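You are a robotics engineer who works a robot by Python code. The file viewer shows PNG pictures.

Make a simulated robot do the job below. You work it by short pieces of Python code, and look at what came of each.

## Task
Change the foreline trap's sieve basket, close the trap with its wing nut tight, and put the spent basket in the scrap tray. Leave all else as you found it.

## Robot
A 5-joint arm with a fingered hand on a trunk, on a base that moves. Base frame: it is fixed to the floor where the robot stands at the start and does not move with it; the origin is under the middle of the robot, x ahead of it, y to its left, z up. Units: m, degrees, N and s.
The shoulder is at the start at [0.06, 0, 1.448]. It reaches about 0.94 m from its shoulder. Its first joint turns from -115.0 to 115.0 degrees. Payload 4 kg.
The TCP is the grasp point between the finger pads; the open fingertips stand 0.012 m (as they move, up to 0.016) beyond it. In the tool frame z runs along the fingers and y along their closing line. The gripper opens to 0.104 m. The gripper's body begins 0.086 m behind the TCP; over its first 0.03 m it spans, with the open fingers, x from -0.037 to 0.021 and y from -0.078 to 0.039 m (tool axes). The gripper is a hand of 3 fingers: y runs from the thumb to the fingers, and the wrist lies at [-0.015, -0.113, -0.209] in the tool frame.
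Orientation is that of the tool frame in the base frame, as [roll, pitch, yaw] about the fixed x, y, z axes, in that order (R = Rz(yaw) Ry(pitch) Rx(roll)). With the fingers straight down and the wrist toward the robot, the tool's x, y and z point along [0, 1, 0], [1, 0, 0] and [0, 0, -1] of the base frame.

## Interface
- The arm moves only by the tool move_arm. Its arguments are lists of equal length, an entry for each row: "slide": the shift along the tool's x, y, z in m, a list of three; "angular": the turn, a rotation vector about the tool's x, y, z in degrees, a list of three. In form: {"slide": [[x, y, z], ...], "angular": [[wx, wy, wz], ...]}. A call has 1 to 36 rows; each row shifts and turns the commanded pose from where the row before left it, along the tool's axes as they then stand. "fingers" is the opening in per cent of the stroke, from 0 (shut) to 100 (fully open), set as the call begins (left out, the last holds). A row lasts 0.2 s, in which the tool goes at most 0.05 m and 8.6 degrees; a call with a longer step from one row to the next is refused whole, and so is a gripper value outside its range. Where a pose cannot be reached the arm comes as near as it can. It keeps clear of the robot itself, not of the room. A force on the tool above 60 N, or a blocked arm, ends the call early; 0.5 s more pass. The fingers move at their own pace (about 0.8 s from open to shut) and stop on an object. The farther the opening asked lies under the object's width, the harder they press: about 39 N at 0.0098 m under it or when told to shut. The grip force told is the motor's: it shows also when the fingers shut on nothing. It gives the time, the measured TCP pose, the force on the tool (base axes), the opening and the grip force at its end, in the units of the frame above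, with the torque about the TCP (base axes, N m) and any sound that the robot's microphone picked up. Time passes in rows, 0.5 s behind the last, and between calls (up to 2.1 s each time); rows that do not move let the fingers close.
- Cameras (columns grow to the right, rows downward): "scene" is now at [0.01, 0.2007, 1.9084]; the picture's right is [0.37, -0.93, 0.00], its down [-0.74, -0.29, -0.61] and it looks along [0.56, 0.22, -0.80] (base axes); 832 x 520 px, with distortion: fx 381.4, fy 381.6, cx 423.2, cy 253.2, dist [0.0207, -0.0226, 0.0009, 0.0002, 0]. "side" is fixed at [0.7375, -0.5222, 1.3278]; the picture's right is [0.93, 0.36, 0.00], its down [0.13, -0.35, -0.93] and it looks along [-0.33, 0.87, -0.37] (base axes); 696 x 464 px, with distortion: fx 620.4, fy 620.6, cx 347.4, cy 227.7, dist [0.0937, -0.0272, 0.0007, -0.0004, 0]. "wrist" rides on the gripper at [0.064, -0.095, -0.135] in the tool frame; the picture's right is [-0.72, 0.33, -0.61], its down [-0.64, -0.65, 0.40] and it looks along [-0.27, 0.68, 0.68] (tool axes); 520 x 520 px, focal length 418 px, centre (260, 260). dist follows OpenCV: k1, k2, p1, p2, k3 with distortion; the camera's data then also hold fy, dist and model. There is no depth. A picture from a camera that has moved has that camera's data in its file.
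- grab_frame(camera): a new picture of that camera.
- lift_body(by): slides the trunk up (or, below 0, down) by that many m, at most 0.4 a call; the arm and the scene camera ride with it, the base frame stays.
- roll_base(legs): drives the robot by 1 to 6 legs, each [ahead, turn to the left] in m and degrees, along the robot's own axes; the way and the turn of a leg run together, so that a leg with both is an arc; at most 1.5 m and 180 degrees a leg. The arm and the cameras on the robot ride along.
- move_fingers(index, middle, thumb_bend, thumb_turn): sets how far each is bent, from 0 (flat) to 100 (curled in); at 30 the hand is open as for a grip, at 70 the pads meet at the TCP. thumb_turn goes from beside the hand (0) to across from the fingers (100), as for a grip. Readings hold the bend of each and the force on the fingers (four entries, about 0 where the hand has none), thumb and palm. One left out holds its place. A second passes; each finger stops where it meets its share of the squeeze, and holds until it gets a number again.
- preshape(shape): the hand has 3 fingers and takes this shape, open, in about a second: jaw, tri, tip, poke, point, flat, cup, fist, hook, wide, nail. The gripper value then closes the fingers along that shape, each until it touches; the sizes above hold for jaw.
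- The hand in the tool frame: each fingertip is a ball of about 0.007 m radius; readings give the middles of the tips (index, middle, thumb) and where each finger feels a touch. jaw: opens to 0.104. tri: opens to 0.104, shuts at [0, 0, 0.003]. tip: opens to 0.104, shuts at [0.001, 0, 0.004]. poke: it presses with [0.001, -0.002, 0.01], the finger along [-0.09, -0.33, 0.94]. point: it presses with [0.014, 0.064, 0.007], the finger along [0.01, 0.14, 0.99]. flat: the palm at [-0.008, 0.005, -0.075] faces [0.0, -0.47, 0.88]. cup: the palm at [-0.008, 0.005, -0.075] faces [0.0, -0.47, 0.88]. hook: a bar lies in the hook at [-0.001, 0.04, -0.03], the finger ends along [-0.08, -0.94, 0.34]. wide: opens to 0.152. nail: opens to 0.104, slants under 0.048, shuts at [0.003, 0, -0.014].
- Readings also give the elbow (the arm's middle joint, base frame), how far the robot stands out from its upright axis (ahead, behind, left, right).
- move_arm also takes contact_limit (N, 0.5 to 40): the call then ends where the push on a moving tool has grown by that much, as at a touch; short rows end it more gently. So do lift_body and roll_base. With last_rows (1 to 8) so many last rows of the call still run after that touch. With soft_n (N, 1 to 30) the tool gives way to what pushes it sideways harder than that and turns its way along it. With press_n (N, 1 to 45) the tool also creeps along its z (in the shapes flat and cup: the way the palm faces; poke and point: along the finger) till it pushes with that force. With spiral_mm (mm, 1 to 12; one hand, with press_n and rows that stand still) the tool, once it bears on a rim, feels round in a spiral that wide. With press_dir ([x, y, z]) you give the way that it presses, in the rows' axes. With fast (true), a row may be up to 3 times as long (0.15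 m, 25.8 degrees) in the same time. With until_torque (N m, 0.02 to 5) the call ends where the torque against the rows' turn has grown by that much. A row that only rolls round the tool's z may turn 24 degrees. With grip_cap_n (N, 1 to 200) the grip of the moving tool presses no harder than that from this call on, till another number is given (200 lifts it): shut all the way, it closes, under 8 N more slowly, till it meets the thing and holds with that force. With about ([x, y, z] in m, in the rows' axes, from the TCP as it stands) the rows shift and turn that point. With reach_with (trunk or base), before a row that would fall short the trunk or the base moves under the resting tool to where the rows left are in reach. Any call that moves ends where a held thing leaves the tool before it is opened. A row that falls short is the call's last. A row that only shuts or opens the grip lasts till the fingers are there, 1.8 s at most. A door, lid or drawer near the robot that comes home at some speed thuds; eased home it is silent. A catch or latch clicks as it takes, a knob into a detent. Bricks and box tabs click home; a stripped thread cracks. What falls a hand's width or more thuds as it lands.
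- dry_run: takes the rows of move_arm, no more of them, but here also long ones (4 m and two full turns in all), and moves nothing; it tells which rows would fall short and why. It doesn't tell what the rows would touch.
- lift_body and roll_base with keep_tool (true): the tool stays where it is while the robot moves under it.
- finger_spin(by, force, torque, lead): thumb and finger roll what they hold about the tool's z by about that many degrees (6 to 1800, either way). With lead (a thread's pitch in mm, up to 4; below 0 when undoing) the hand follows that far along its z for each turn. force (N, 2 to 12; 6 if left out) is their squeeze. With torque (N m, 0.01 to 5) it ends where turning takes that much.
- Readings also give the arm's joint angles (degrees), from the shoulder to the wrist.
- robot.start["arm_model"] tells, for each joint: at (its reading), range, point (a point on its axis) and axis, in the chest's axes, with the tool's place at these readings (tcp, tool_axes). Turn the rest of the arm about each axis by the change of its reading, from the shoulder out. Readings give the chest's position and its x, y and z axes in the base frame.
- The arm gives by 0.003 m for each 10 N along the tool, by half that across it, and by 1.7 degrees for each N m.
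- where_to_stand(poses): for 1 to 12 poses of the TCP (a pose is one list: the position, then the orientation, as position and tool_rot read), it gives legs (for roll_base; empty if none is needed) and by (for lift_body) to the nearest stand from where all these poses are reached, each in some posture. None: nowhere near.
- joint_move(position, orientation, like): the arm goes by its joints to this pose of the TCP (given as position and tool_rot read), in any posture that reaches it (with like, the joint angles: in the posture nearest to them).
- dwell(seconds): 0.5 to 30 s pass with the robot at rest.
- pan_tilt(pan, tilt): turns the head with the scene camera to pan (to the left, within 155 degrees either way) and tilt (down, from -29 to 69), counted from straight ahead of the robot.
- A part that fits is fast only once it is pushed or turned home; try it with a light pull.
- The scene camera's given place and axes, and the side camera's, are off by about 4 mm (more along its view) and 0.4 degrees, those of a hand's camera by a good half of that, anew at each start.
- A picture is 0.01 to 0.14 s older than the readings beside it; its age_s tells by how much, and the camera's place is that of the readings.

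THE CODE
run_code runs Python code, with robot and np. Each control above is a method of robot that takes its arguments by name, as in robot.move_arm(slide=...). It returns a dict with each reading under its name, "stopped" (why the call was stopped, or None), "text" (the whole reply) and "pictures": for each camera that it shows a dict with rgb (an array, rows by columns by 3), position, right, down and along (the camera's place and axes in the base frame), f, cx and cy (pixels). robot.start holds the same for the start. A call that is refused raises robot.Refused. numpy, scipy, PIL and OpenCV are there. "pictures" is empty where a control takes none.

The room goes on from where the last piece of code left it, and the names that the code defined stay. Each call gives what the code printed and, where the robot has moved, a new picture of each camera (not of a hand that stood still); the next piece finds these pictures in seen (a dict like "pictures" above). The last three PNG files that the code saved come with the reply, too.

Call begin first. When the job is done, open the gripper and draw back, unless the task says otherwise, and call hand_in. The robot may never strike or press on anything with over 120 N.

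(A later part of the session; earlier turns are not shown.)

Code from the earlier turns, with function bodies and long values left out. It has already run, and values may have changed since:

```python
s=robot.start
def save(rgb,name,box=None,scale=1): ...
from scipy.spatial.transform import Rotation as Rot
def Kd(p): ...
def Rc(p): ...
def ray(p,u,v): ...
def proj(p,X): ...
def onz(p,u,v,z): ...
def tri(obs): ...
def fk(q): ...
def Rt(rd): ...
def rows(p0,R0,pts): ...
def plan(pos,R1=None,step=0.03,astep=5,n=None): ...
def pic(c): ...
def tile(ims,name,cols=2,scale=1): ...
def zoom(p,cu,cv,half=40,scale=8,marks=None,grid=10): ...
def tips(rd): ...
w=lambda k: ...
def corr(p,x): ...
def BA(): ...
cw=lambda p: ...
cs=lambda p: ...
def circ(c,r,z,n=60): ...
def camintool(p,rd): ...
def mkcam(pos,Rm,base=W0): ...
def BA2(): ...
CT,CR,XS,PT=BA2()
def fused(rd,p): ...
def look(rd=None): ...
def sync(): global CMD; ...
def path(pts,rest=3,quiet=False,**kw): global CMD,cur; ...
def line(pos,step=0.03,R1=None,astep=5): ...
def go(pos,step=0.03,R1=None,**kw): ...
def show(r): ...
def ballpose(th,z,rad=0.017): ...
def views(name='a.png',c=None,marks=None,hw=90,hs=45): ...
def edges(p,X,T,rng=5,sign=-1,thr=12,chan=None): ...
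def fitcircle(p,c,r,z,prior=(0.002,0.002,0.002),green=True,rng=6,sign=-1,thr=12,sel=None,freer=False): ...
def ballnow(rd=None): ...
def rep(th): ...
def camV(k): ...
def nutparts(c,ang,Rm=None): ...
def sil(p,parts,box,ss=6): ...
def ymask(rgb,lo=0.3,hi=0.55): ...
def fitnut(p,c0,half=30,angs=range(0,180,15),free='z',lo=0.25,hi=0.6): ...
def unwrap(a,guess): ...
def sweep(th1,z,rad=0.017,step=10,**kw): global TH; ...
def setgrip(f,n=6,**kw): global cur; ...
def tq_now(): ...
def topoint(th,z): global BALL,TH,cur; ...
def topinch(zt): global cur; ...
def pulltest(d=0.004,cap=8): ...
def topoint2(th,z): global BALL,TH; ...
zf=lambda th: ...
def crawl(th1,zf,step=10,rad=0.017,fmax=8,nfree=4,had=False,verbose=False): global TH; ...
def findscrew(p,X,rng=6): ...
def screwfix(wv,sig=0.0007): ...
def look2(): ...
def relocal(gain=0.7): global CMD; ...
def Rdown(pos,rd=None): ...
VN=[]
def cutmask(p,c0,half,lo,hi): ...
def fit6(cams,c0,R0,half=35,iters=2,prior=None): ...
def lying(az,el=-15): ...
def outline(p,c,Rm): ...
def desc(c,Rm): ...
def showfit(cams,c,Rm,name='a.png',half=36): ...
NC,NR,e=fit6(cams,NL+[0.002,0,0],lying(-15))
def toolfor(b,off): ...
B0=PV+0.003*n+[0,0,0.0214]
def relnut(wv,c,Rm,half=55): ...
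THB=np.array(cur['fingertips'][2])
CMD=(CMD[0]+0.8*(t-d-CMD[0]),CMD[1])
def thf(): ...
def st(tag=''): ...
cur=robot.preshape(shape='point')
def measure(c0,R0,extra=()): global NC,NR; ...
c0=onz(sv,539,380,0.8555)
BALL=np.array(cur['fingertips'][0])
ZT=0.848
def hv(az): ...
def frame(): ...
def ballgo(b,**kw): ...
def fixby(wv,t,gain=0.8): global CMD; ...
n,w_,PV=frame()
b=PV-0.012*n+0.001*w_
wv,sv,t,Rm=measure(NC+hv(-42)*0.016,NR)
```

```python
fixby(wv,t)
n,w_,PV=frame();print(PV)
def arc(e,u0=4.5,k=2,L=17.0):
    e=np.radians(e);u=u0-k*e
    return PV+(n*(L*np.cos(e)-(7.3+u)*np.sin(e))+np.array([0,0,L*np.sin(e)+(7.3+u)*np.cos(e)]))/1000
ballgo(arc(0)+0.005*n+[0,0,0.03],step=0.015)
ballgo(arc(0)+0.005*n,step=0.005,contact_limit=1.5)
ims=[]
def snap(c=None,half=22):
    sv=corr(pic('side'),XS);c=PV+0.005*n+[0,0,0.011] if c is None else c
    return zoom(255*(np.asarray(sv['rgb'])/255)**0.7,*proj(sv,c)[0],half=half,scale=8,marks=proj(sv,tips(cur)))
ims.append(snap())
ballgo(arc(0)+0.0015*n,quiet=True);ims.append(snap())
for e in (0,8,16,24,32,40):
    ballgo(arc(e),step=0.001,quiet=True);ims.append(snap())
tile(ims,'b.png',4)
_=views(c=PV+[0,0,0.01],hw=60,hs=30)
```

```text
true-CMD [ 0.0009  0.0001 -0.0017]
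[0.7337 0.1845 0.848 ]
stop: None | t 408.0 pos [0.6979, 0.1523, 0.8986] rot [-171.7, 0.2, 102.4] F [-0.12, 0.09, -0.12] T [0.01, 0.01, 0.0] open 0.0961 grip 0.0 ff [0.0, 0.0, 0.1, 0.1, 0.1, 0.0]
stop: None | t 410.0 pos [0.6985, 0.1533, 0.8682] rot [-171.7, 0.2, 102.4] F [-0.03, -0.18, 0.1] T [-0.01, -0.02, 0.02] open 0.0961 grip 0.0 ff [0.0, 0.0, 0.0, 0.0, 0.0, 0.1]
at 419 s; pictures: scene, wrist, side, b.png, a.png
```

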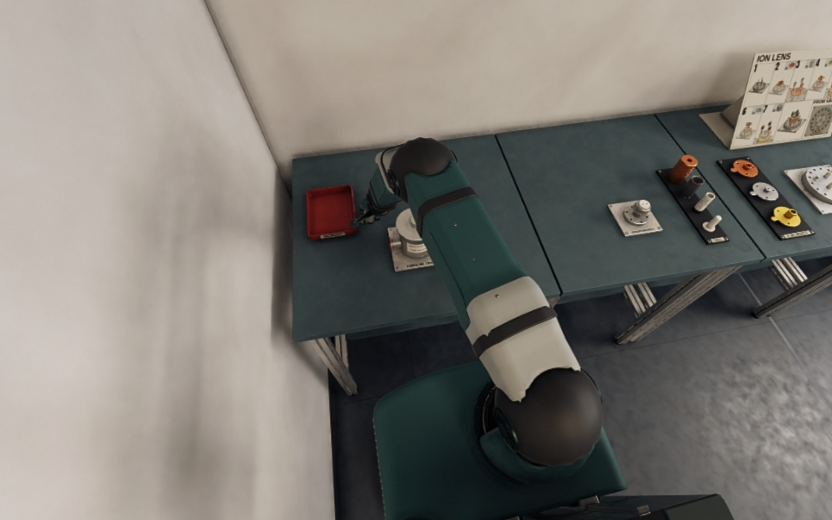

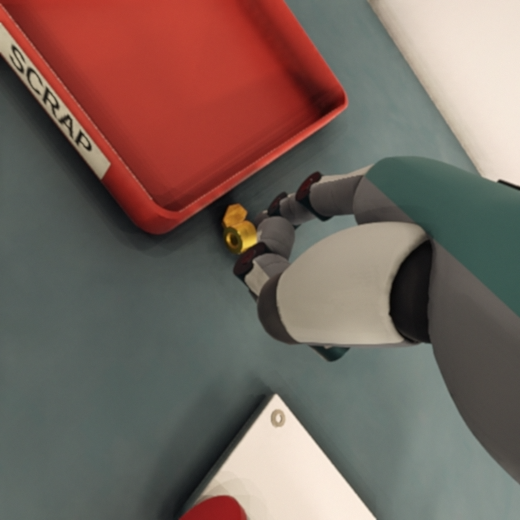

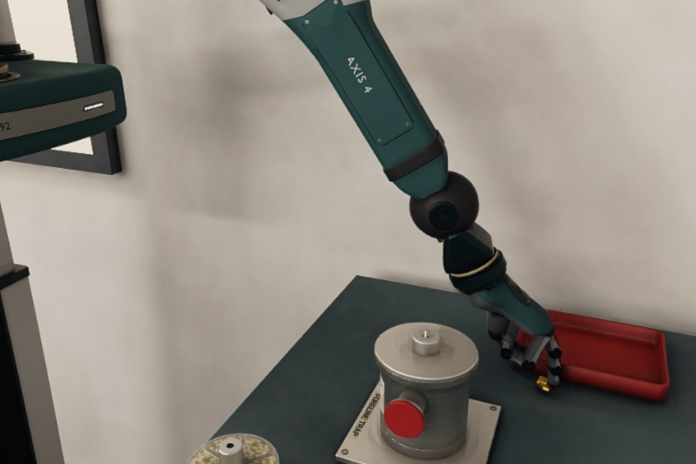

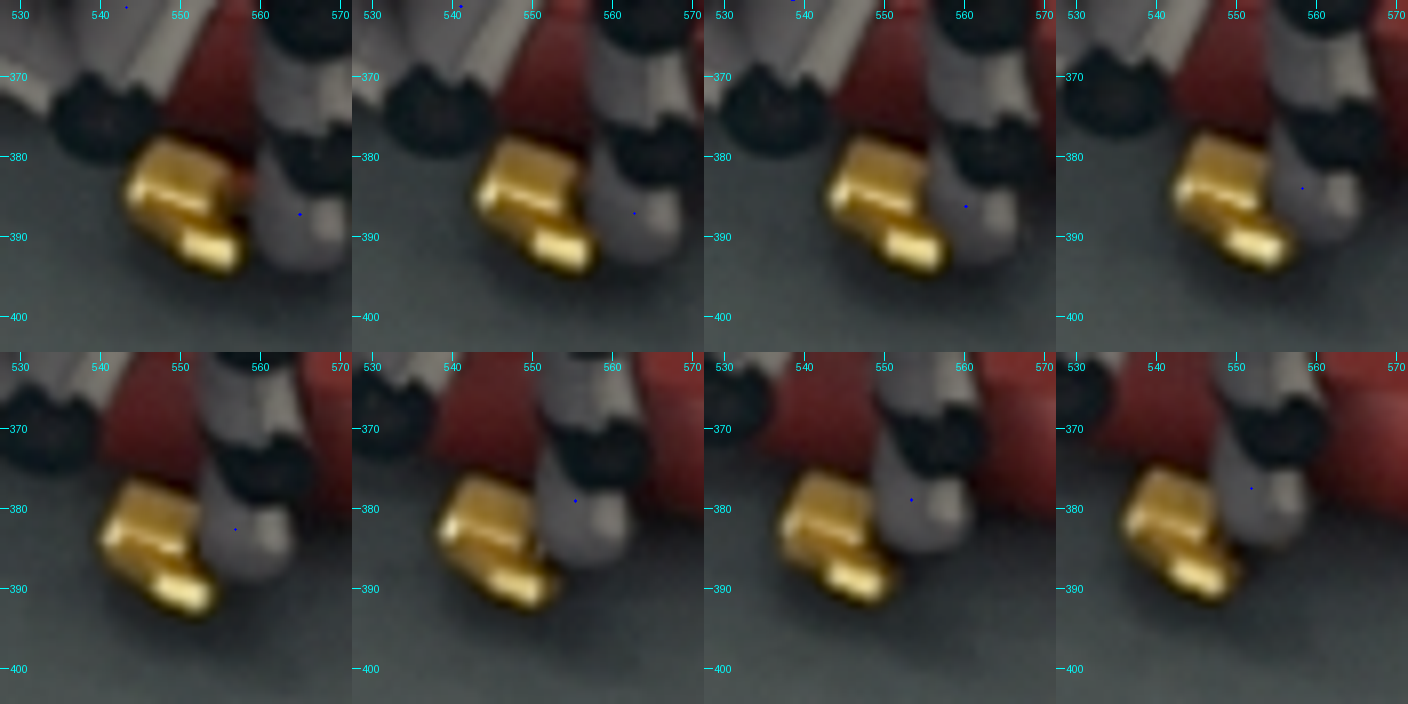

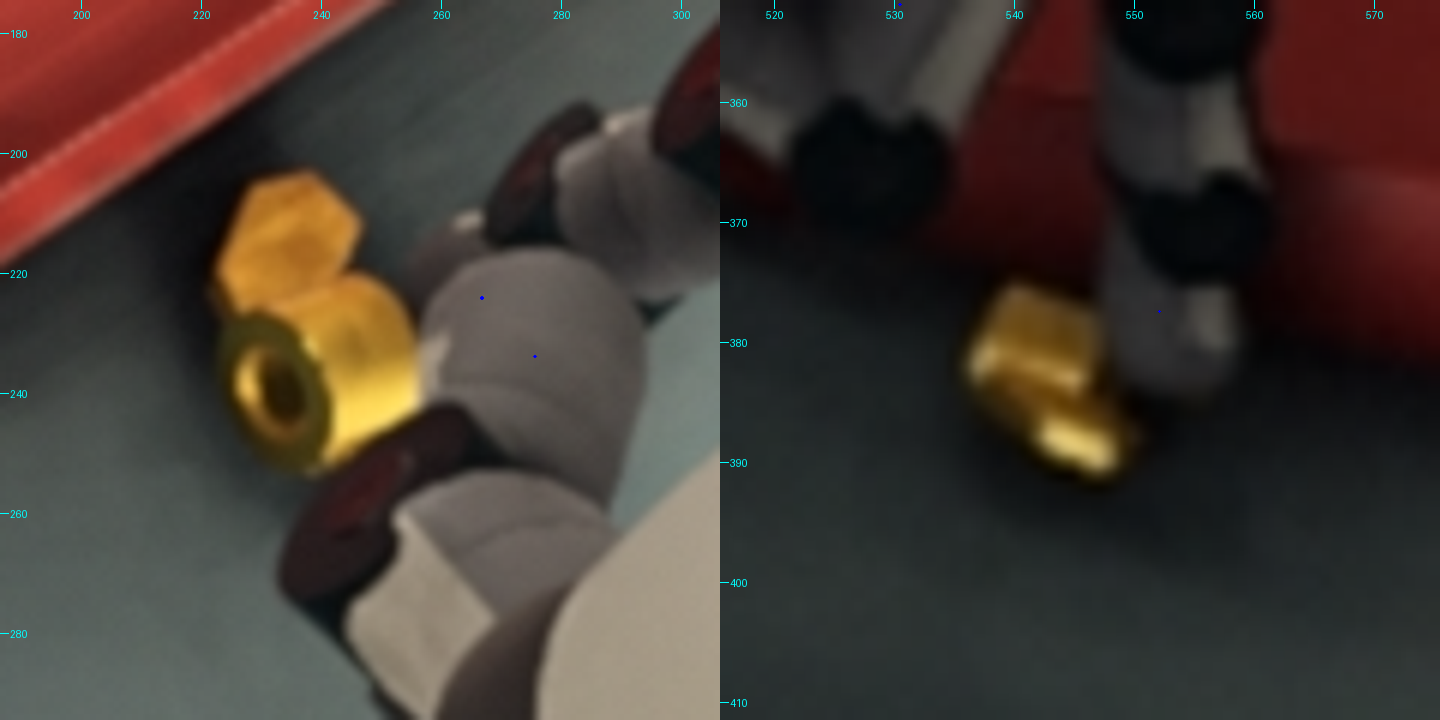

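```python
go(CMD[0]+0.004*n,quiet=True)
go(CMD[0]+[0,0,0.05],step=0.008,quiet=True)
PITCH=-8
go([0.715,0.15,0.95])
wv,sv,t,Rm=measure(NC-0.009*n,NR)
```

```text
stop: None | t 423.1 pos [0.7163, 0.1483, 0.9511] rot [172.2, 0.1, 101.5] F [0.06, -0.07, 0.33] T [0.01, -0.02, -0.02] open 0.0961 grip 0.1 ff [0.0, 0.0, 0.0, 0.0, 0.0, 0.1]
fit 100 screws 0 true-CMD [ 0.0008 -0.0017  0.0004]
top [0.7361 0.184  0.857 ] axis az -12.9 el -1.1 wing az 77.3 wing el -14.2 lowest [np.float64(0.8498), np.float64(0.8507), np.float64(0.8569)]
at 423 s; pictures: scene, wrist, side, a.png
```

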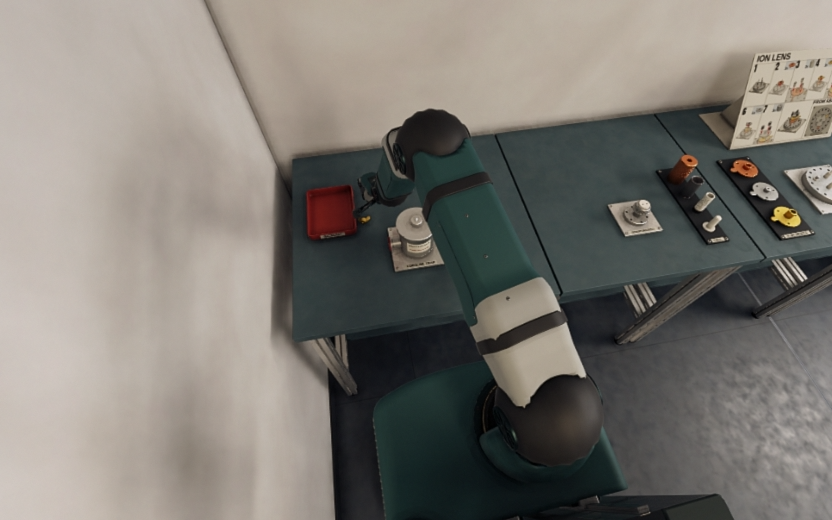

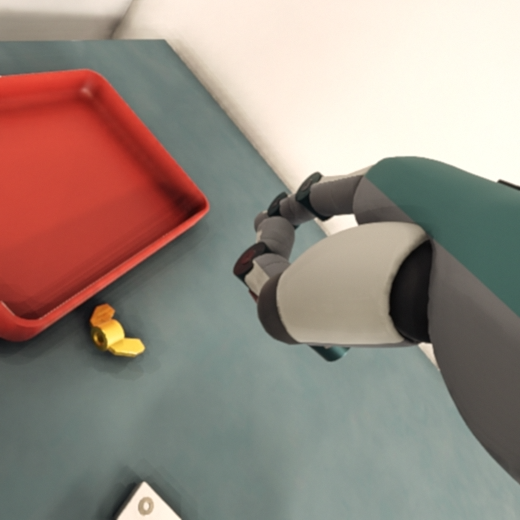

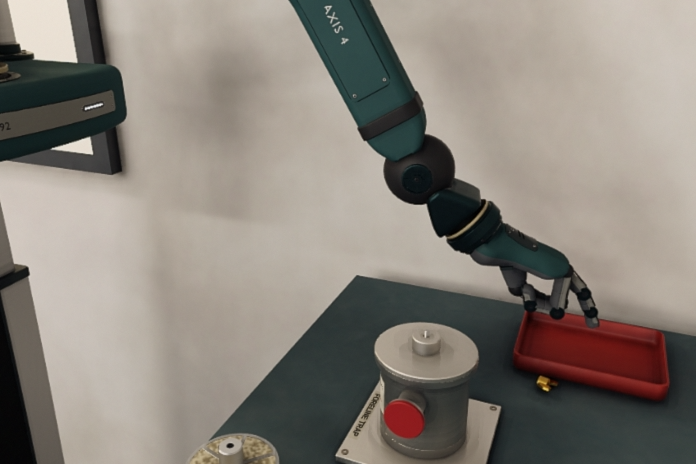

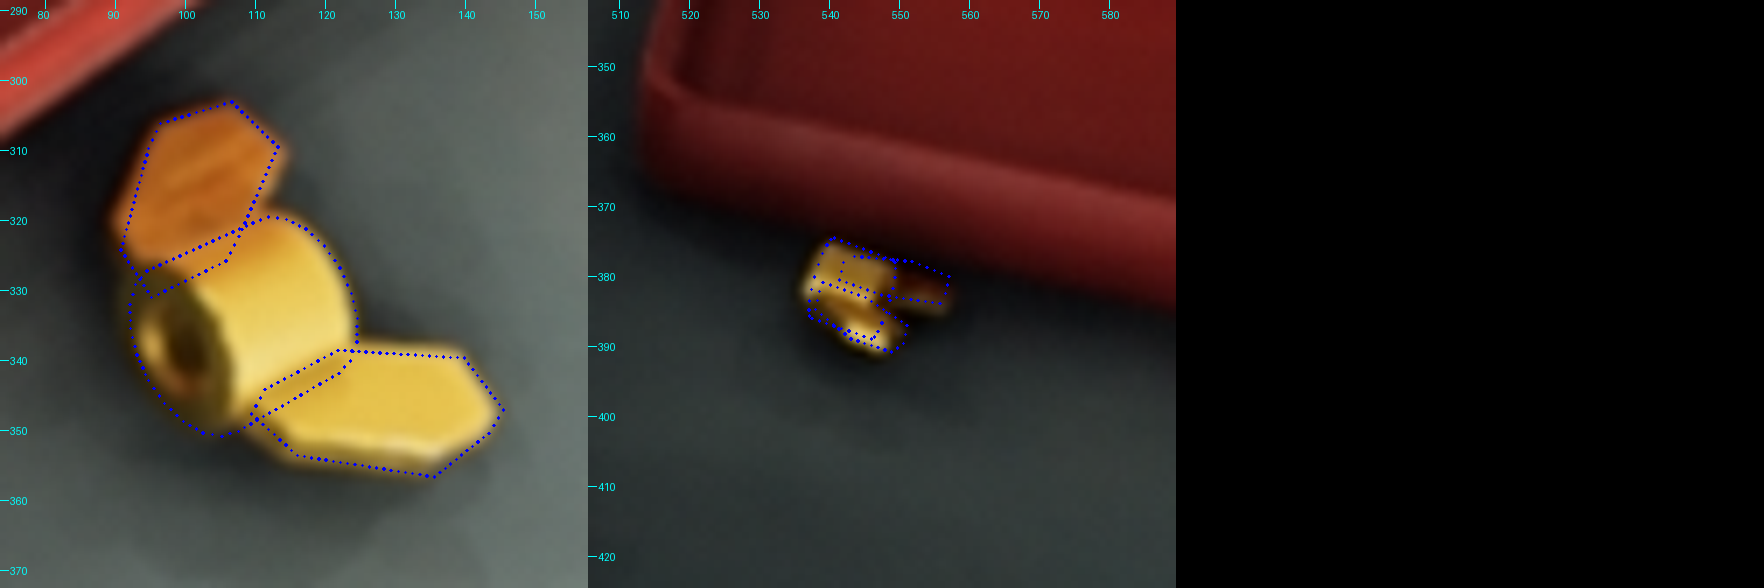

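```python
CMD=(0.5*(CMD[0]+t),CMD[1])
BALL=np.array(cur['fingertips'][0]);print(BALL)
ballgo([0.775,0.175,0.875],step=0.015)
ballgo([0.775,0.175,0.8595],step=0.004,contact_limit=1.5)
for i in range(10):
    path([CMD[0]+[0,0,-0.0007]],quiet=True);print('cmd ball z',round((CMD[0]+CMD[1]@BALL)[2],4),'read',round(tips(cur)[0][2],4),cur['mean force'],cur['finger forces'][0],cur['fingertips'][0],cur.get('touch'))
    if cur['finger forces'][0]>1.2 or cur['mean force'][2]>1.5: break
wv,sv,t,Rm=views('b.png',c=np.array([0.765,0.175,0.86]),hw=60,hs=30);print(t-CMD[0])
go(CMD[0]+[0,0,0.04],step=0.008)
```

```text
[0.0139 0.0631 0.    ]
stop: None | t 425.0 pos [0.7156, 0.1488, 0.8661] rot [172.2, 0.1, 101.5] F [-0.01, -0.16, 0.07] T [-0.02, 0.03, 0.04] open 0.0961 grip 0.1 ff [0.0, 0.0, 0.0, 0.0, 0.0, 0.0]
stop: None | t 426.6 pos [0.7156, 0.1475, 0.8506] rot [172.2, 0.2, 101.5] F [0.34, 0.43, 0.04] T [0.02, 0.01, -0.01] open 0.0961 grip 0.1 ff [0.1, 0.0, 0.1, 0.0, 0.0, 0.0]
cmd ball z 0.8588 read 0.8589 [-0.15, 0.8, 0.11] 0.0 [0.0139, 0.0631, 0.0] None
cmd ball z 0.8631 read 0.8622 [1.9, 9.33, 4.28] 0.0 [0.0139, 0.0631, 0.0] None
[0. 0. 0.]
stop: None | t 430.9 pos [0.723, 0.122, 0.8982] rot [170.8, -0.2, 99.1] F [-0.09, 0.04, -0.14] T [0.01, -0.01, 0.01] open 0.0961 grip 0.0 ff [0.0, 0.0, 0.1, 0.0, 0.0, 0.0]
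    ['stops so far: 1, the hardest at 86 N']
at 431 s; hardest force stop 86 N; pictures: scene, wrist, side, b.png
```

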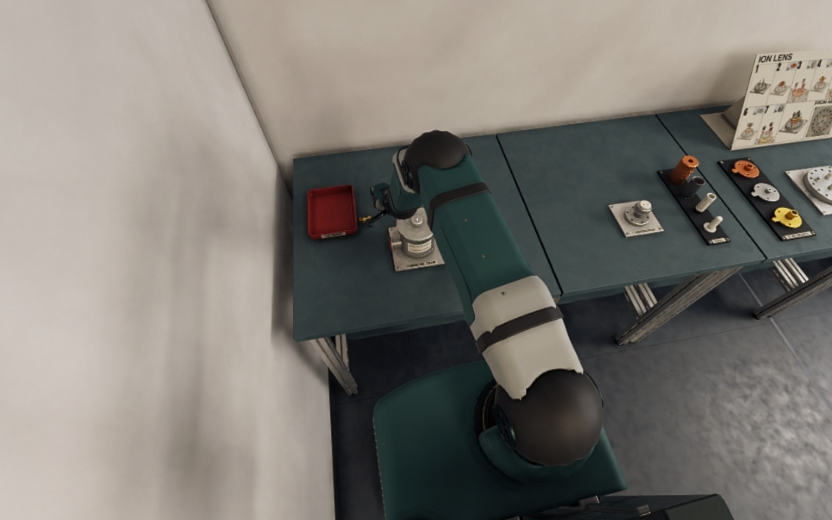

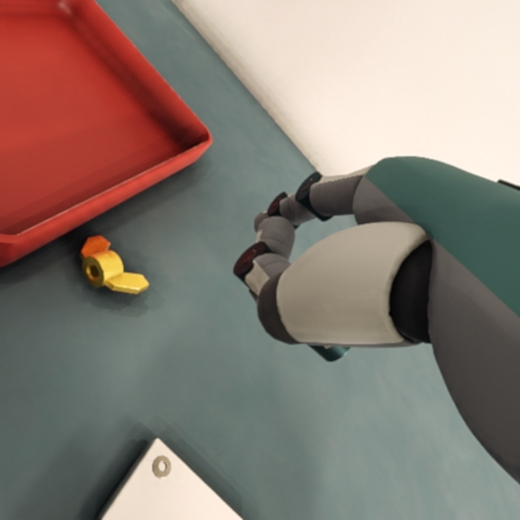

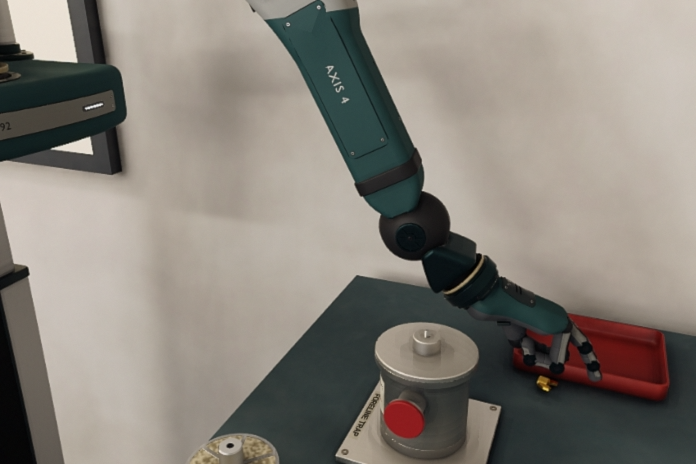

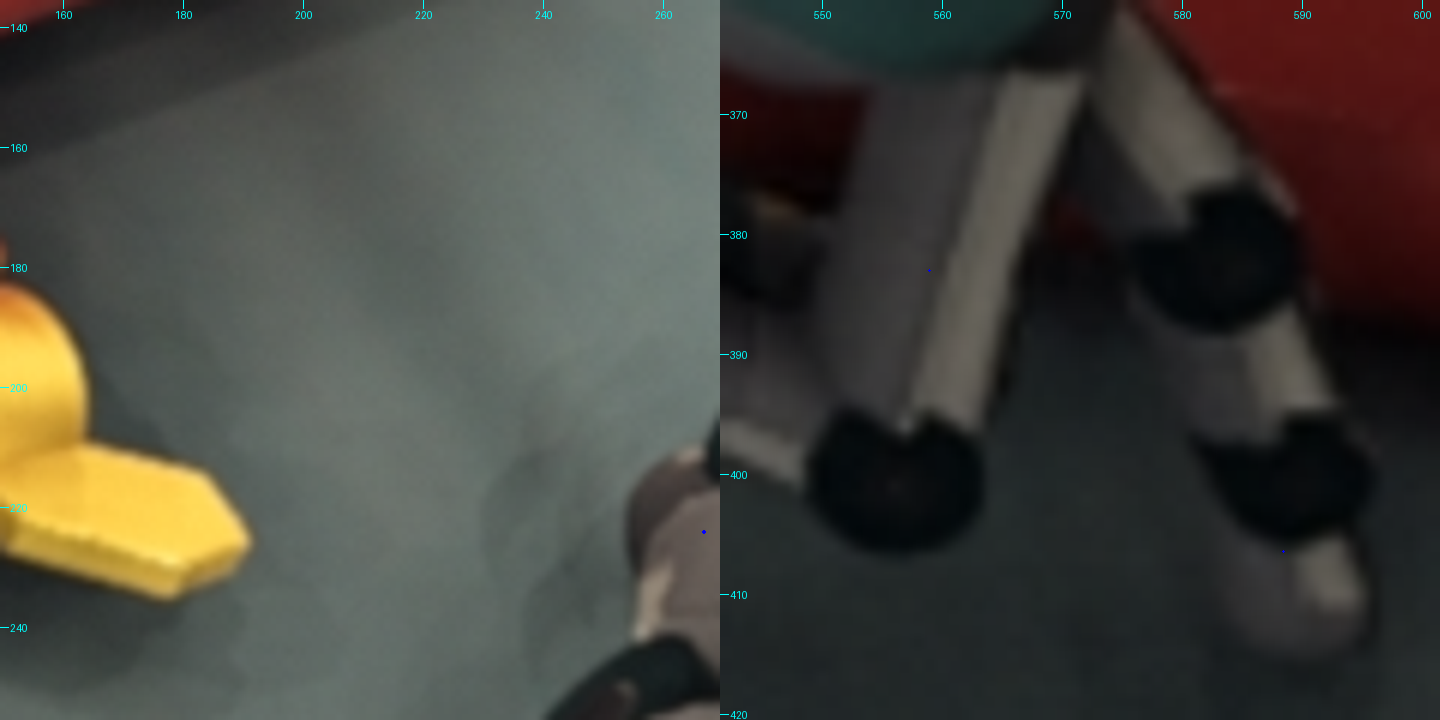

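```python
print(cur['text'])
print('CMD',CMD[0],Rot.from_matrix(CMD[1]).as_euler('xyz',degrees=True),'Rdown',Rot.from_matrix(Rdown(CMD[0])).as_euler('xyz',degrees=True))
sv=pic('side');old=VN[0][1]
a=np.asarray(sv['rgb'],float);b=np.asarray(old['rgb'],float)
tile([zoom(old,430,385,half=78,scale=4),zoom(sv,430,385,half=78,scale=4),zoom(np.clip(128+3*(a-b),0,255),430,385,half=78,scale=4)],'a.png',3)
save(sv['rgb'],'b.png',(350,180,680,464),4)
save(pic('scene')['rgb'],'c.png',(295,120,515,300),5)
```

```text
t: 430.9
position: [0.723, 0.122, 0.8982]
tool_rot: [170.8, -0.2, 99.1]
wrist_force: [-0.5, 0.0, -1.0]
mean force: [-0.09, 0.04, -0.14]
ft_torque: [0.01, -0.01, 0.01]
opening: 0.0961
grasp_force: 0.0
shape: point
bend: [29.0, 100.0, 99.0, 87.0]
finger forces: [0.0, 0.0, 0.1, 0.0, 0.0, 0.0]
fingertips: [[0.0139, 0.0631, 0.0], [-0.0111, -0.0072, -0.0582], [0.018, 0.0309, -0.027]]
joint angles: [-9.0, 73.4, 0.0, 79.9, 0.0, -19.5, 0.2]
elbow: [0.3907, 0.0555, 1.3876]
joints allow a turn about the tool's z of: [0.0, 0.0]
trunk travel left (down, up): [-0.838, 0.152]
robot x, y, heading: [0.0011, 0.0009, 0.3]
stands out: [0.793, 0.286, 0.326, 0.326]
chest position: [-0.0, 0.0002, 1.3243]
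chest axes: [[1.0, 0.003, 0.0], [-0.003, 1.0, -0.0001], [0.0, 0.0001, 1.0]]
head pan, tilt: [-12.0, 57.9]
stops so far: 1, the hardest at 86 N
CMD [0.7242 0.1199 0.8985] [172.       0.      98.8871] Rdown [172.       0.      98.8849]
at 431 s; pictures: a.png, b.png, c.png
```

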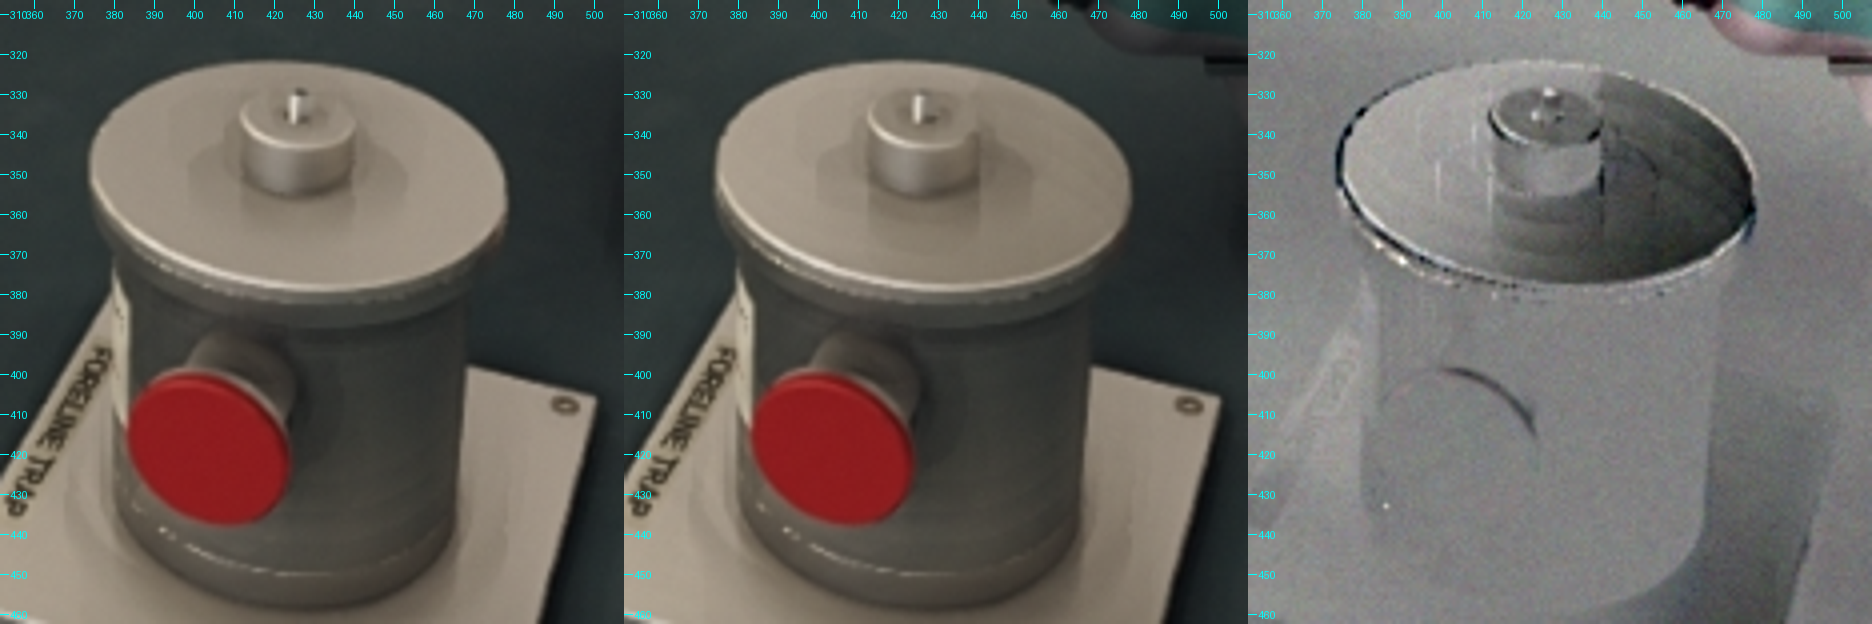

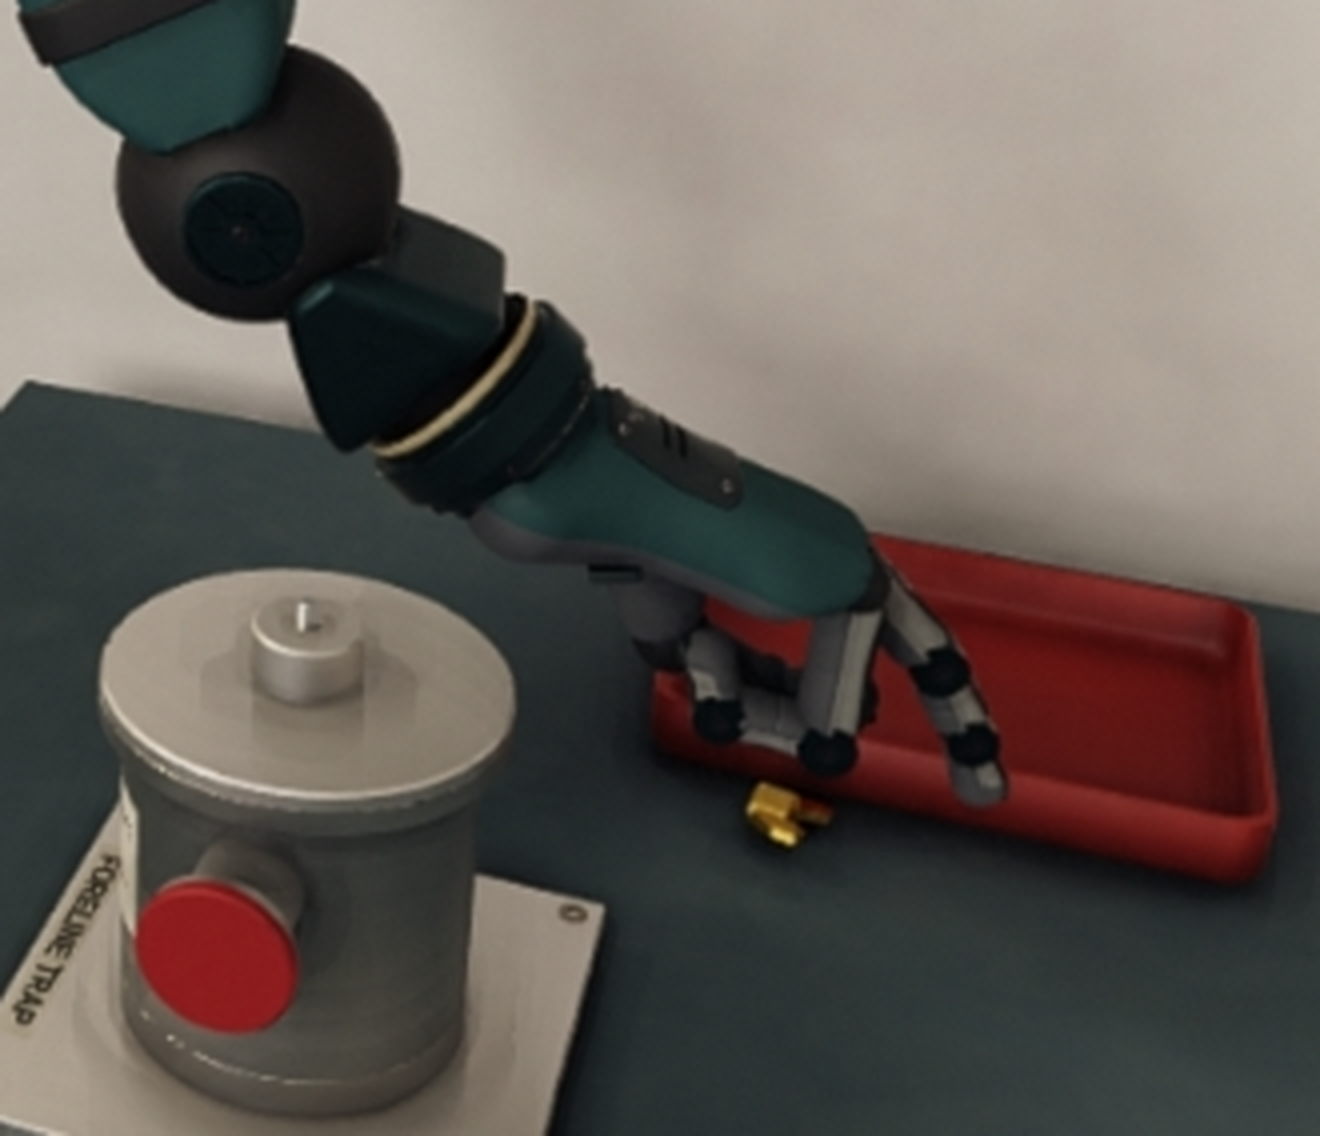

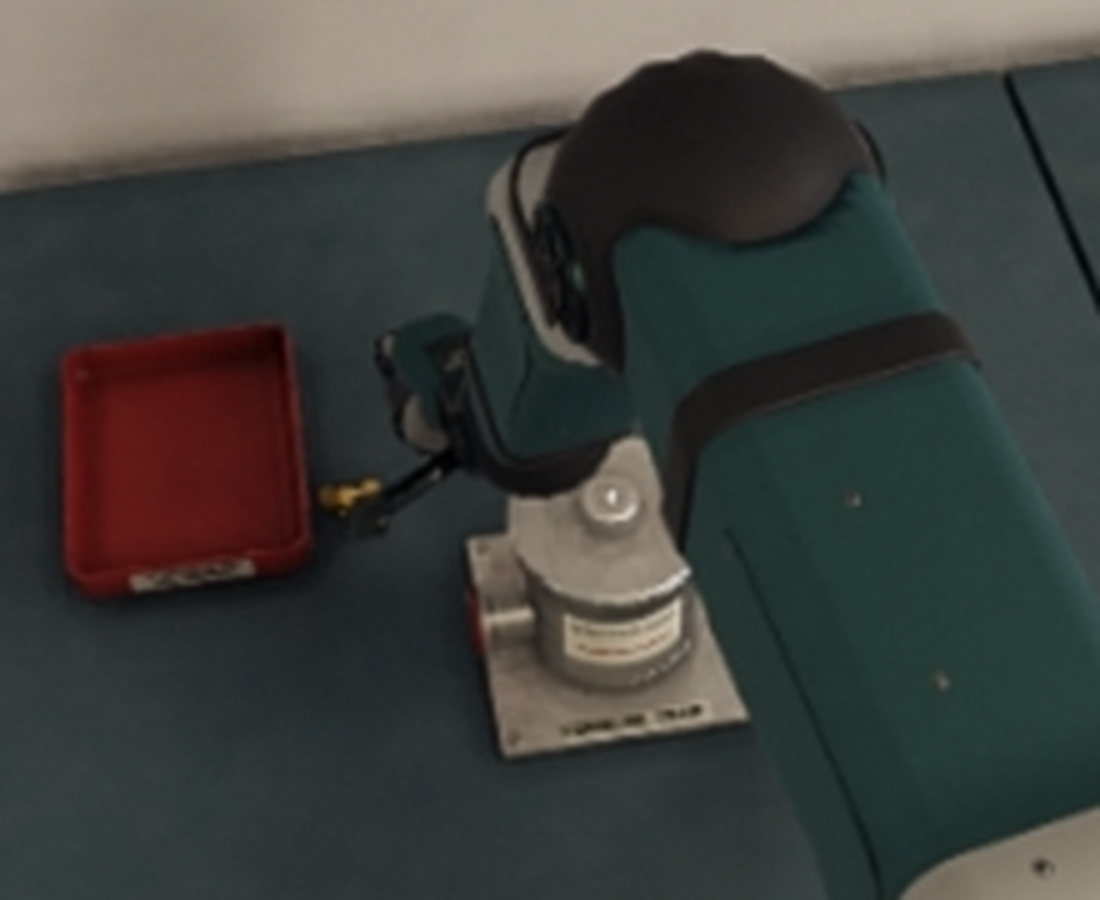

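```python
LOG=[]
_path=path
def path(pts,**kw):
    r=_path(pts,**kw);LOG.append(r['text'])
    if r['stopped'] or r.get('heard'): print('!! STOP/SOUND',r['stopped'],r.get('heard'))
    return r
def show(r):
    g=lambda k:r.get(k)
    print('stop:',r['stopped'],'| t',g('t'),'pos',g('position'),'rot',g('tool_rot'),'F',g('mean force') or g('wrist_force'),'T',g('ft_torque'),'open',g('opening'),'grip',g('grasp_force'),'ff',g('finger forces'))
    extra=[l for l in r['text'].split('\n') if l.split(':')[0] not in s and not l.startswith(('mean force','joints allow','stops so far'))]
    if extra: print('   ',extra)
sync()
go([0.724,0.14,0.95],R1=CMD[1],step=0.01,contact_limit=5)
PITCH=8
go([0.705,0.16,0.955],step=0.01)
relocal(1.0);go([0.705,0.16,0.955]);relocal(0.5)
wv,sv,t,Rm=measure(NC,NR)
```

```text
stop: None | t 434.1 pos [0.7253, 0.1396, 0.9486] rot [170.8, -0.8, 99.8] F [0.15, 0.28, -0.09] T [-0.06, -0.01, 0.0] open 0.0961 grip 0.1 ff [0.0, 0.1, 0.1, 0.0, 0.0, 0.0]
stop: None | t 435.5 pos [0.7057, 0.1613, 0.954] rot [-172.1, -0.1, 102.4] F [-0.24, -0.06, 0.03] T [-0.01, 0.03, 0.02] open 0.0961 grip 0.0 ff [0.0, 0.0, 0.0, 0.0, 0.0, 0.1]
true-CMD [ 0.0003  0.0016 -0.0006] screws 1 [-0.4 -0.1] rot err [ 0.11 -0.06 -0.15]
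stop: None | t 436.4 pos [0.7049, 0.1589, 0.9553] rot [-172.2, -0.1, 102.4] F [-0.2, -0.02, -0.17] T [-0.03, -0.01, -0.02] open 0.0961 grip 0.0 ff [0.0, 0.0, 0.0, 0.1, 0.0, 0.0]
true-CMD [-0.0005  0.0007  0.0004] screws 1 [-0.4 -0.3] rot err [ 0.13 -0.16 -0.15]
fit 117 screws 1 true-CMD [-0.0002  0.0003  0.0002]
top [0.7357 0.1852 0.8557] axis az -13.1 el -3.2 wing az 77.6 wing el -13.4 lowest [np.float64(0.8485), np.float64(0.8495), np.float64(0.8556)]
at 436 s; pictures: scene, wrist, side, a.png
```

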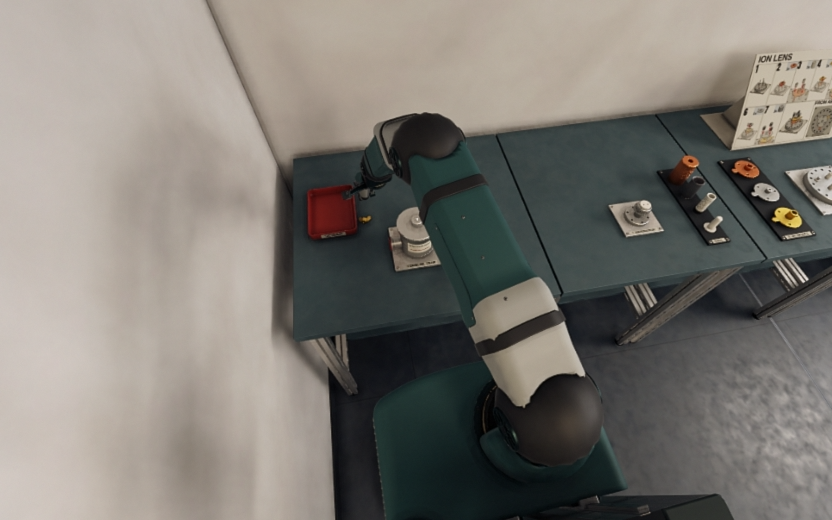

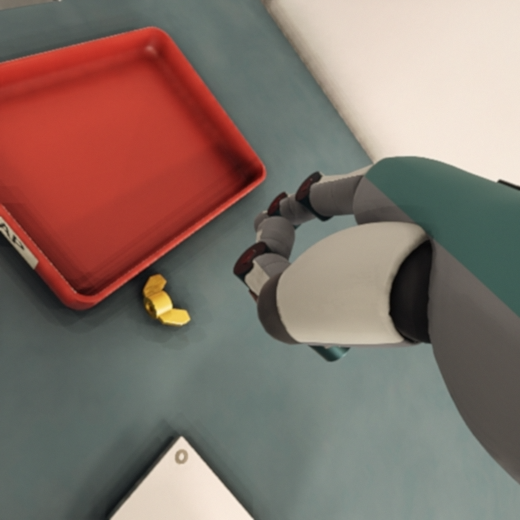

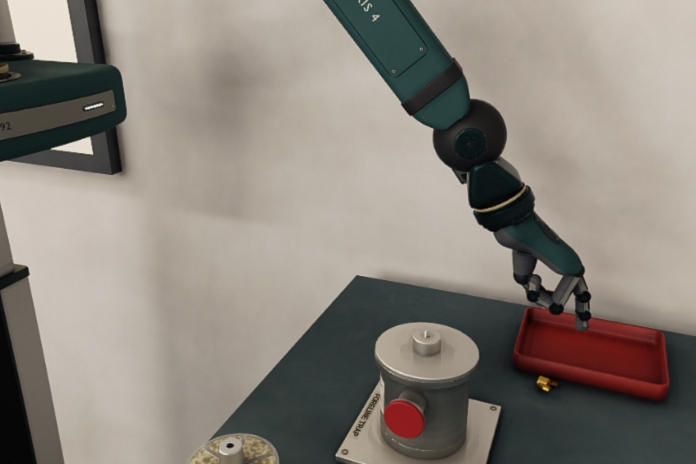

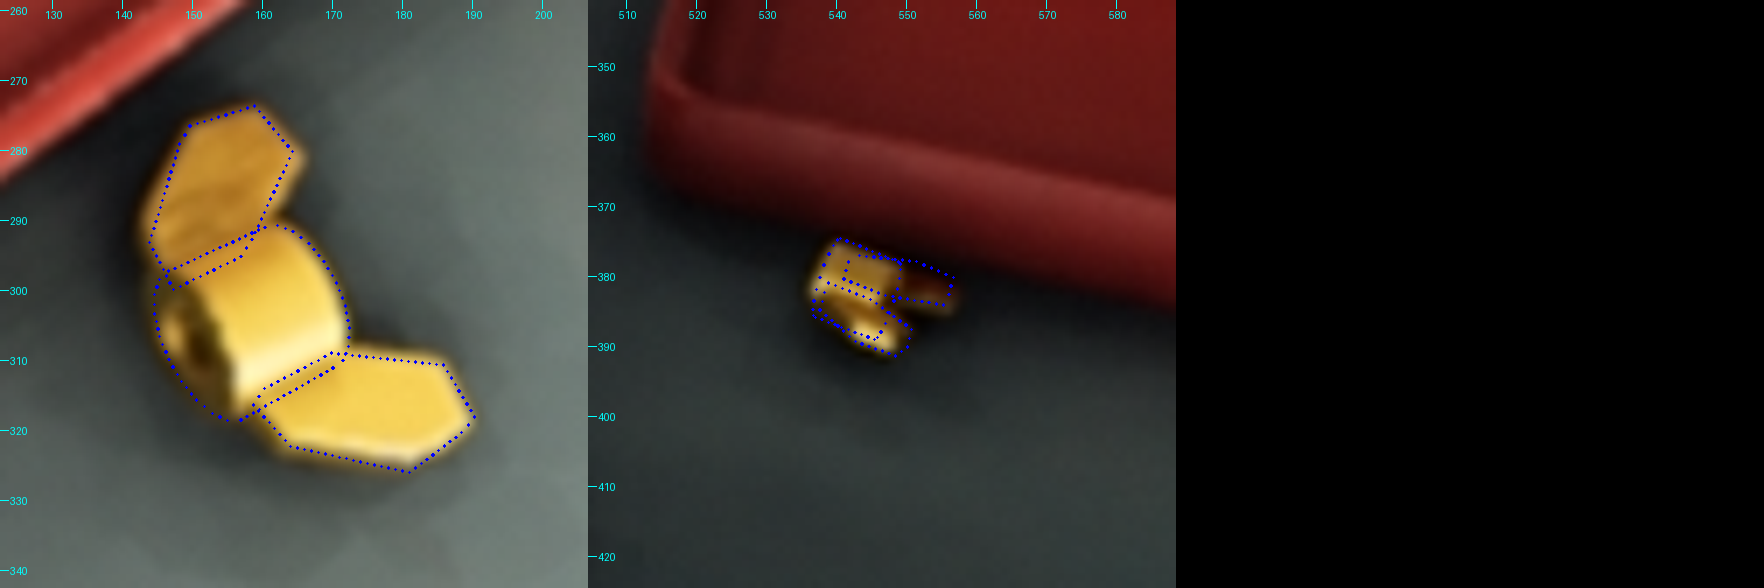

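```python
BALL=np.array(cur['fingertips'][0])
n,w_,PV=frame()
b=PV-0.0115*n+0.002*w_
ballgo(b+[0,0,0.045],step=0.015,quiet=True)
ballgo(b+[0,0,0.011],step=0.005,contact_limit=2)
ballgo(b+[0,0,0.011]+hv(-45)*0.020,step=0.002,contact_limit=2)
ballgo(b+[0,0,0.011]+hv(-45)*0.020-0.004*hv(5),step=0.002,quiet=True)
go(CMD[0]+[0,0,0.05],step=0.008,quiet=True)
go([0.715,0.155,0.955]);relocal(0.5)
wv,sv,t,Rm=measure(NC+hv(-25)*0.012,Rot.from_euler('z',20,degrees=True).as_matrix()@NR)
```

```text
stop: None | t 440.3 pos [0.6567, 0.1627, 0.8681] rot [-172.0, -0.1, 103.6] F [-0.01, -0.19, 0.68] T [-0.03, 0.02, 0.01] open 0.0961 grip 0.0 ff [0.0, 0.1, 0.0, 0.0, 0.1, 0.0]
stop: None | t 443.1 pos [0.6711, 0.1489, 0.8683] rot [-171.9, 0.0, 102.7] F [0.22, -0.14, -0.04] T [-0.03, 0.01, 0.02] open 0.0961 grip 0.1 ff [0.0, 0.0, 0.0, 0.1, 0.1, 0.0]
stop: None | t 447.6 pos [0.7157, 0.1538, 0.9553] rot [-171.9, 0.0, 102.1] F [-0.03, 0.14, 0.34] T [0.0, 0.0, -0.01] open 0.0961 grip 0.0 ff [0.0, 0.1, 0.0, 0.1, 0.0, 0.0]
true-CMD [ 0.0007 -0.0003 -0.0001] screws 1 [-0.1 -0.2] rot err [-0.08  0.09  0.12]
fit 137 screws 1 true-CMD [ 0.0003 -0.0002 -0.0001]
top [0.7473 0.1799 0.8554] axis az 6.7 el -4.3 wing az 97.6 wing el -12.2 lowest [np.float64(0.8483), np.float64(0.8494), np.float64(0.8552)]
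at 448 s; pictures: scene, wrist, side, a.png
```

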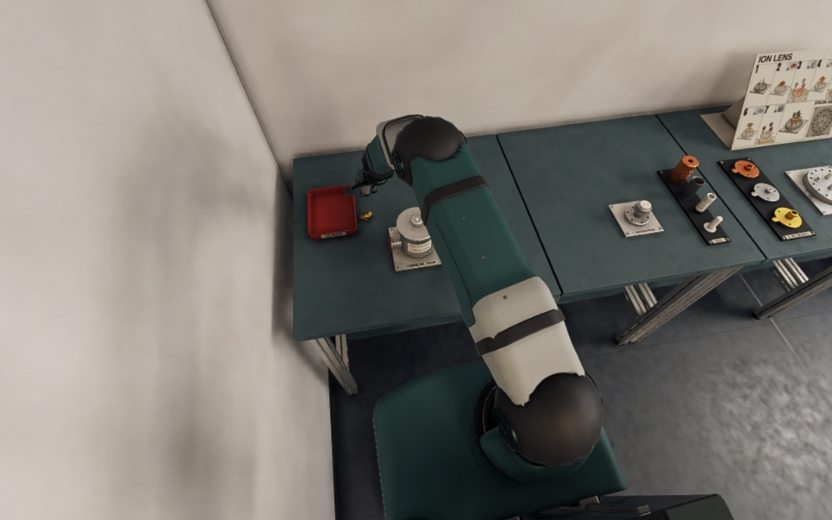

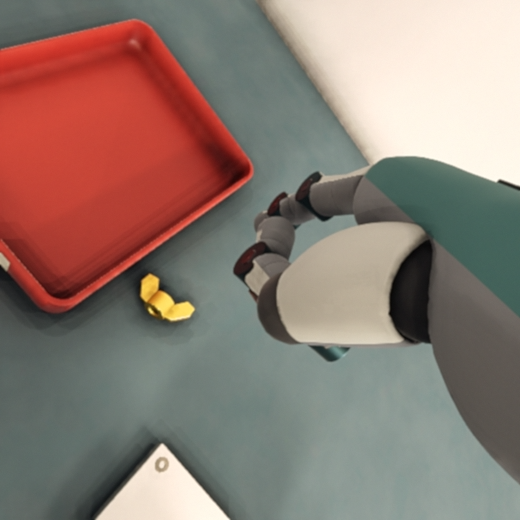

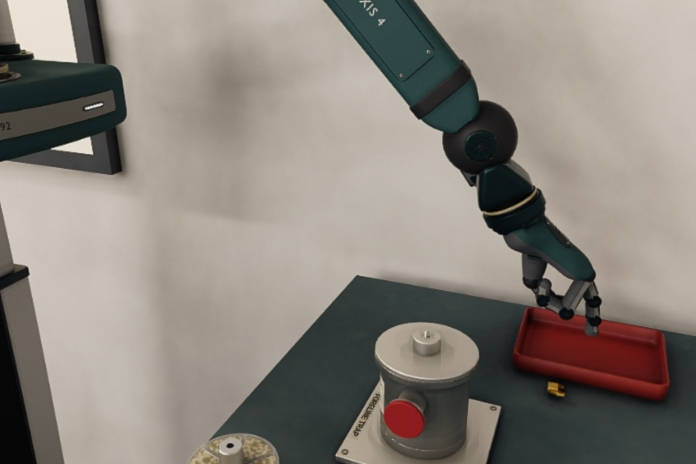

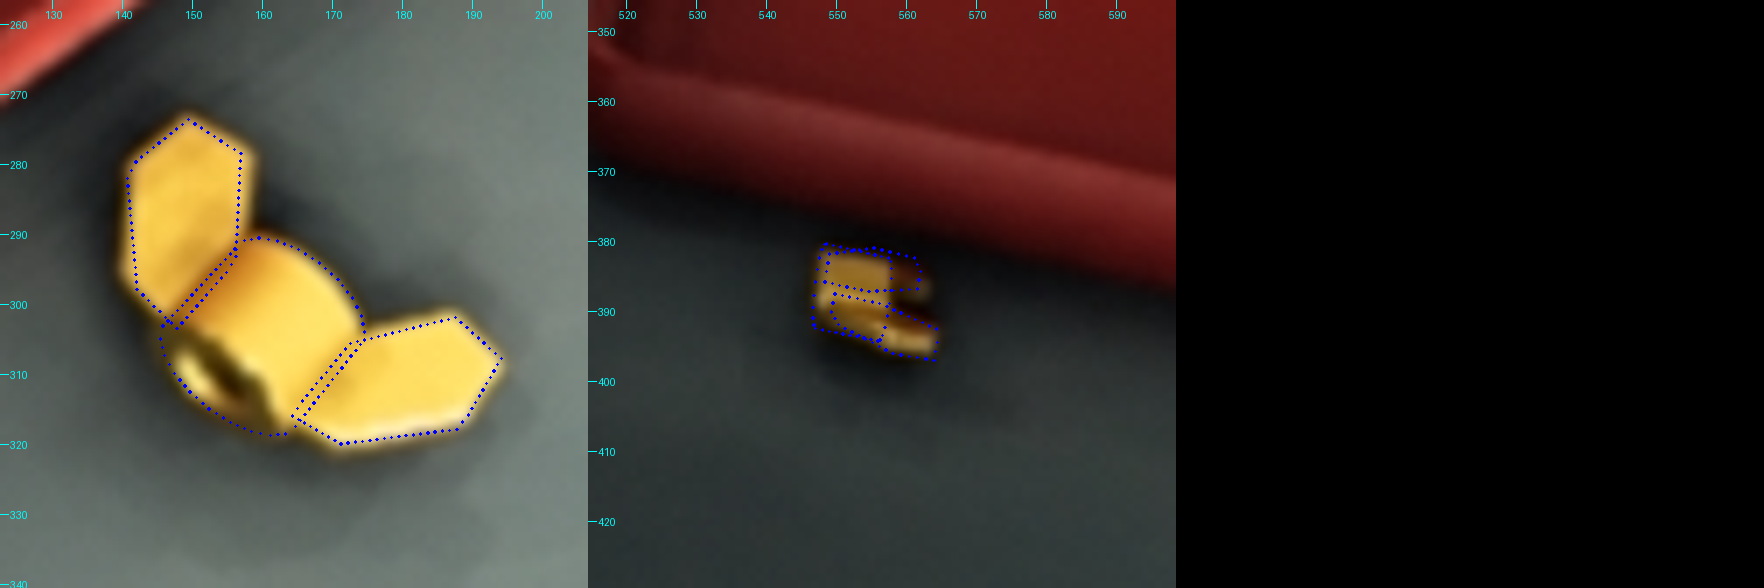

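```python
n,w_,PV=frame();HC=PV+0.00525*n
cur=robot.preshape(shape='tip');setgrip(26,8)
PITCH=-2
PIN=np.array([0.0003,-0.001,0.0037])
go(toolfor(HC+[0,0,0.05],PIN),step=0.015);relocal(0.6)
go(toolfor(HC+[0,0,0.028],PIN),step=0.008,contact_limit=2)
wv,sv,t,Rm=views('b.png',c=HC+[0,0,0.015],hw=60,hs=30,marks=np.vstack(nutparts(NC,0,NR)[1:]));fixby(wv,t,0.5)
go(toolfor(HC+[0,0,0.0125],PIN),step=0.004,contact_limit=2)
for i in range(9):
    path([CMD[0]+[0,0,-0.0007]],quiet=True,contact_limit=4);print('pinch z',round((CMD[0]+CMD[1]@PIN)[2],4),'read',tips(cur)[[0,2],2],cur['mean force'],cur['finger forces'],cur.get('touch'))
    if cur['stopped'] or max(cur['finger forces'])>0.5 or cur['mean force'][2]>0.9: break
wv,sv,t,Rm=views('a.png',c=HC+[0,0,0.01],hw=60,hs=30)
```

```text
stop: None | t 451.8 pos [0.7157, 0.1537, 0.9553] rot [-172.0, 0.0, 102.1] F [0.0, 0.07, 0.28] T [0.0, 0.0, 0.03] open 0.0262 grip 0.1 ff [0.0, 0.1, 0.1, 0.0, 0.0, 0.0]
   tips [[0.0011, 0.0196, 0.0037], [-0.0093, -0.004, -0.0462], [0.0002, -0.0215, 0.0027]] [59.0, 93.0, 61.0, 100.0]
stop: None | t 453.4 pos [0.7428, 0.1787, 0.9014] rot [177.9, -0.1, 103.2] F [-0.01, -0.02, 0.07] T [0.0, 0.01, -0.02] open 0.0262 grip 0.1 ff [0.0, 0.0, 0.1, 0.0, 0.0, 0.1]
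true-CMD [ 0.     -0.0002  0.0005] screws 0 [] rot err [ 0.12 -0.04 -0.16]
stop: None | t 455.1 pos [0.7429, 0.1781, 0.8786] rot [177.9, -0.1, 103.2] F [0.09, 0.01, -0.03] T [0.01, -0.02, 0.01] open 0.0262 grip 0.0 ff [0.0, 0.0, 0.0, 0.0, 0.1, 0.1]
true-CMD [-0.0005 -0.0009 -0.0016]
stop: None | t 456.7 pos [0.7447, 0.1782, 0.8652] rot [177.9, -0.1, 103.2] F [-0.12, -0.02, -0.1] T [-0.04, 0.02, -0.01] open 0.0262 grip 0.1 ff [0.1, 0.0, 0.0, 0.0, 0.0, 0.0]
pinch z 0.8598 read [0.8599 0.8594] [0.18, 0.12, 0.18] [0.1, 0.1, 0.1, 0.0, 0.1, 0.0] None
pinch z 0.8591 read [0.8599 0.8594] [-0.08, 0.01, -0.01] [0.0, 0.1, 0.0, 0.1, 0.0, 0.0] None
pinch z 0.8584 read [0.859  0.8592] [-0.15, 0.43, 0.76] [0.0, 0.0, 0.1, 0.0, 0.6, 0.0] [None, None, [0.0034, -0.0251, 0.0126]]
at 460 s; pictures: scene, wrist, side, b.png, a.png
```

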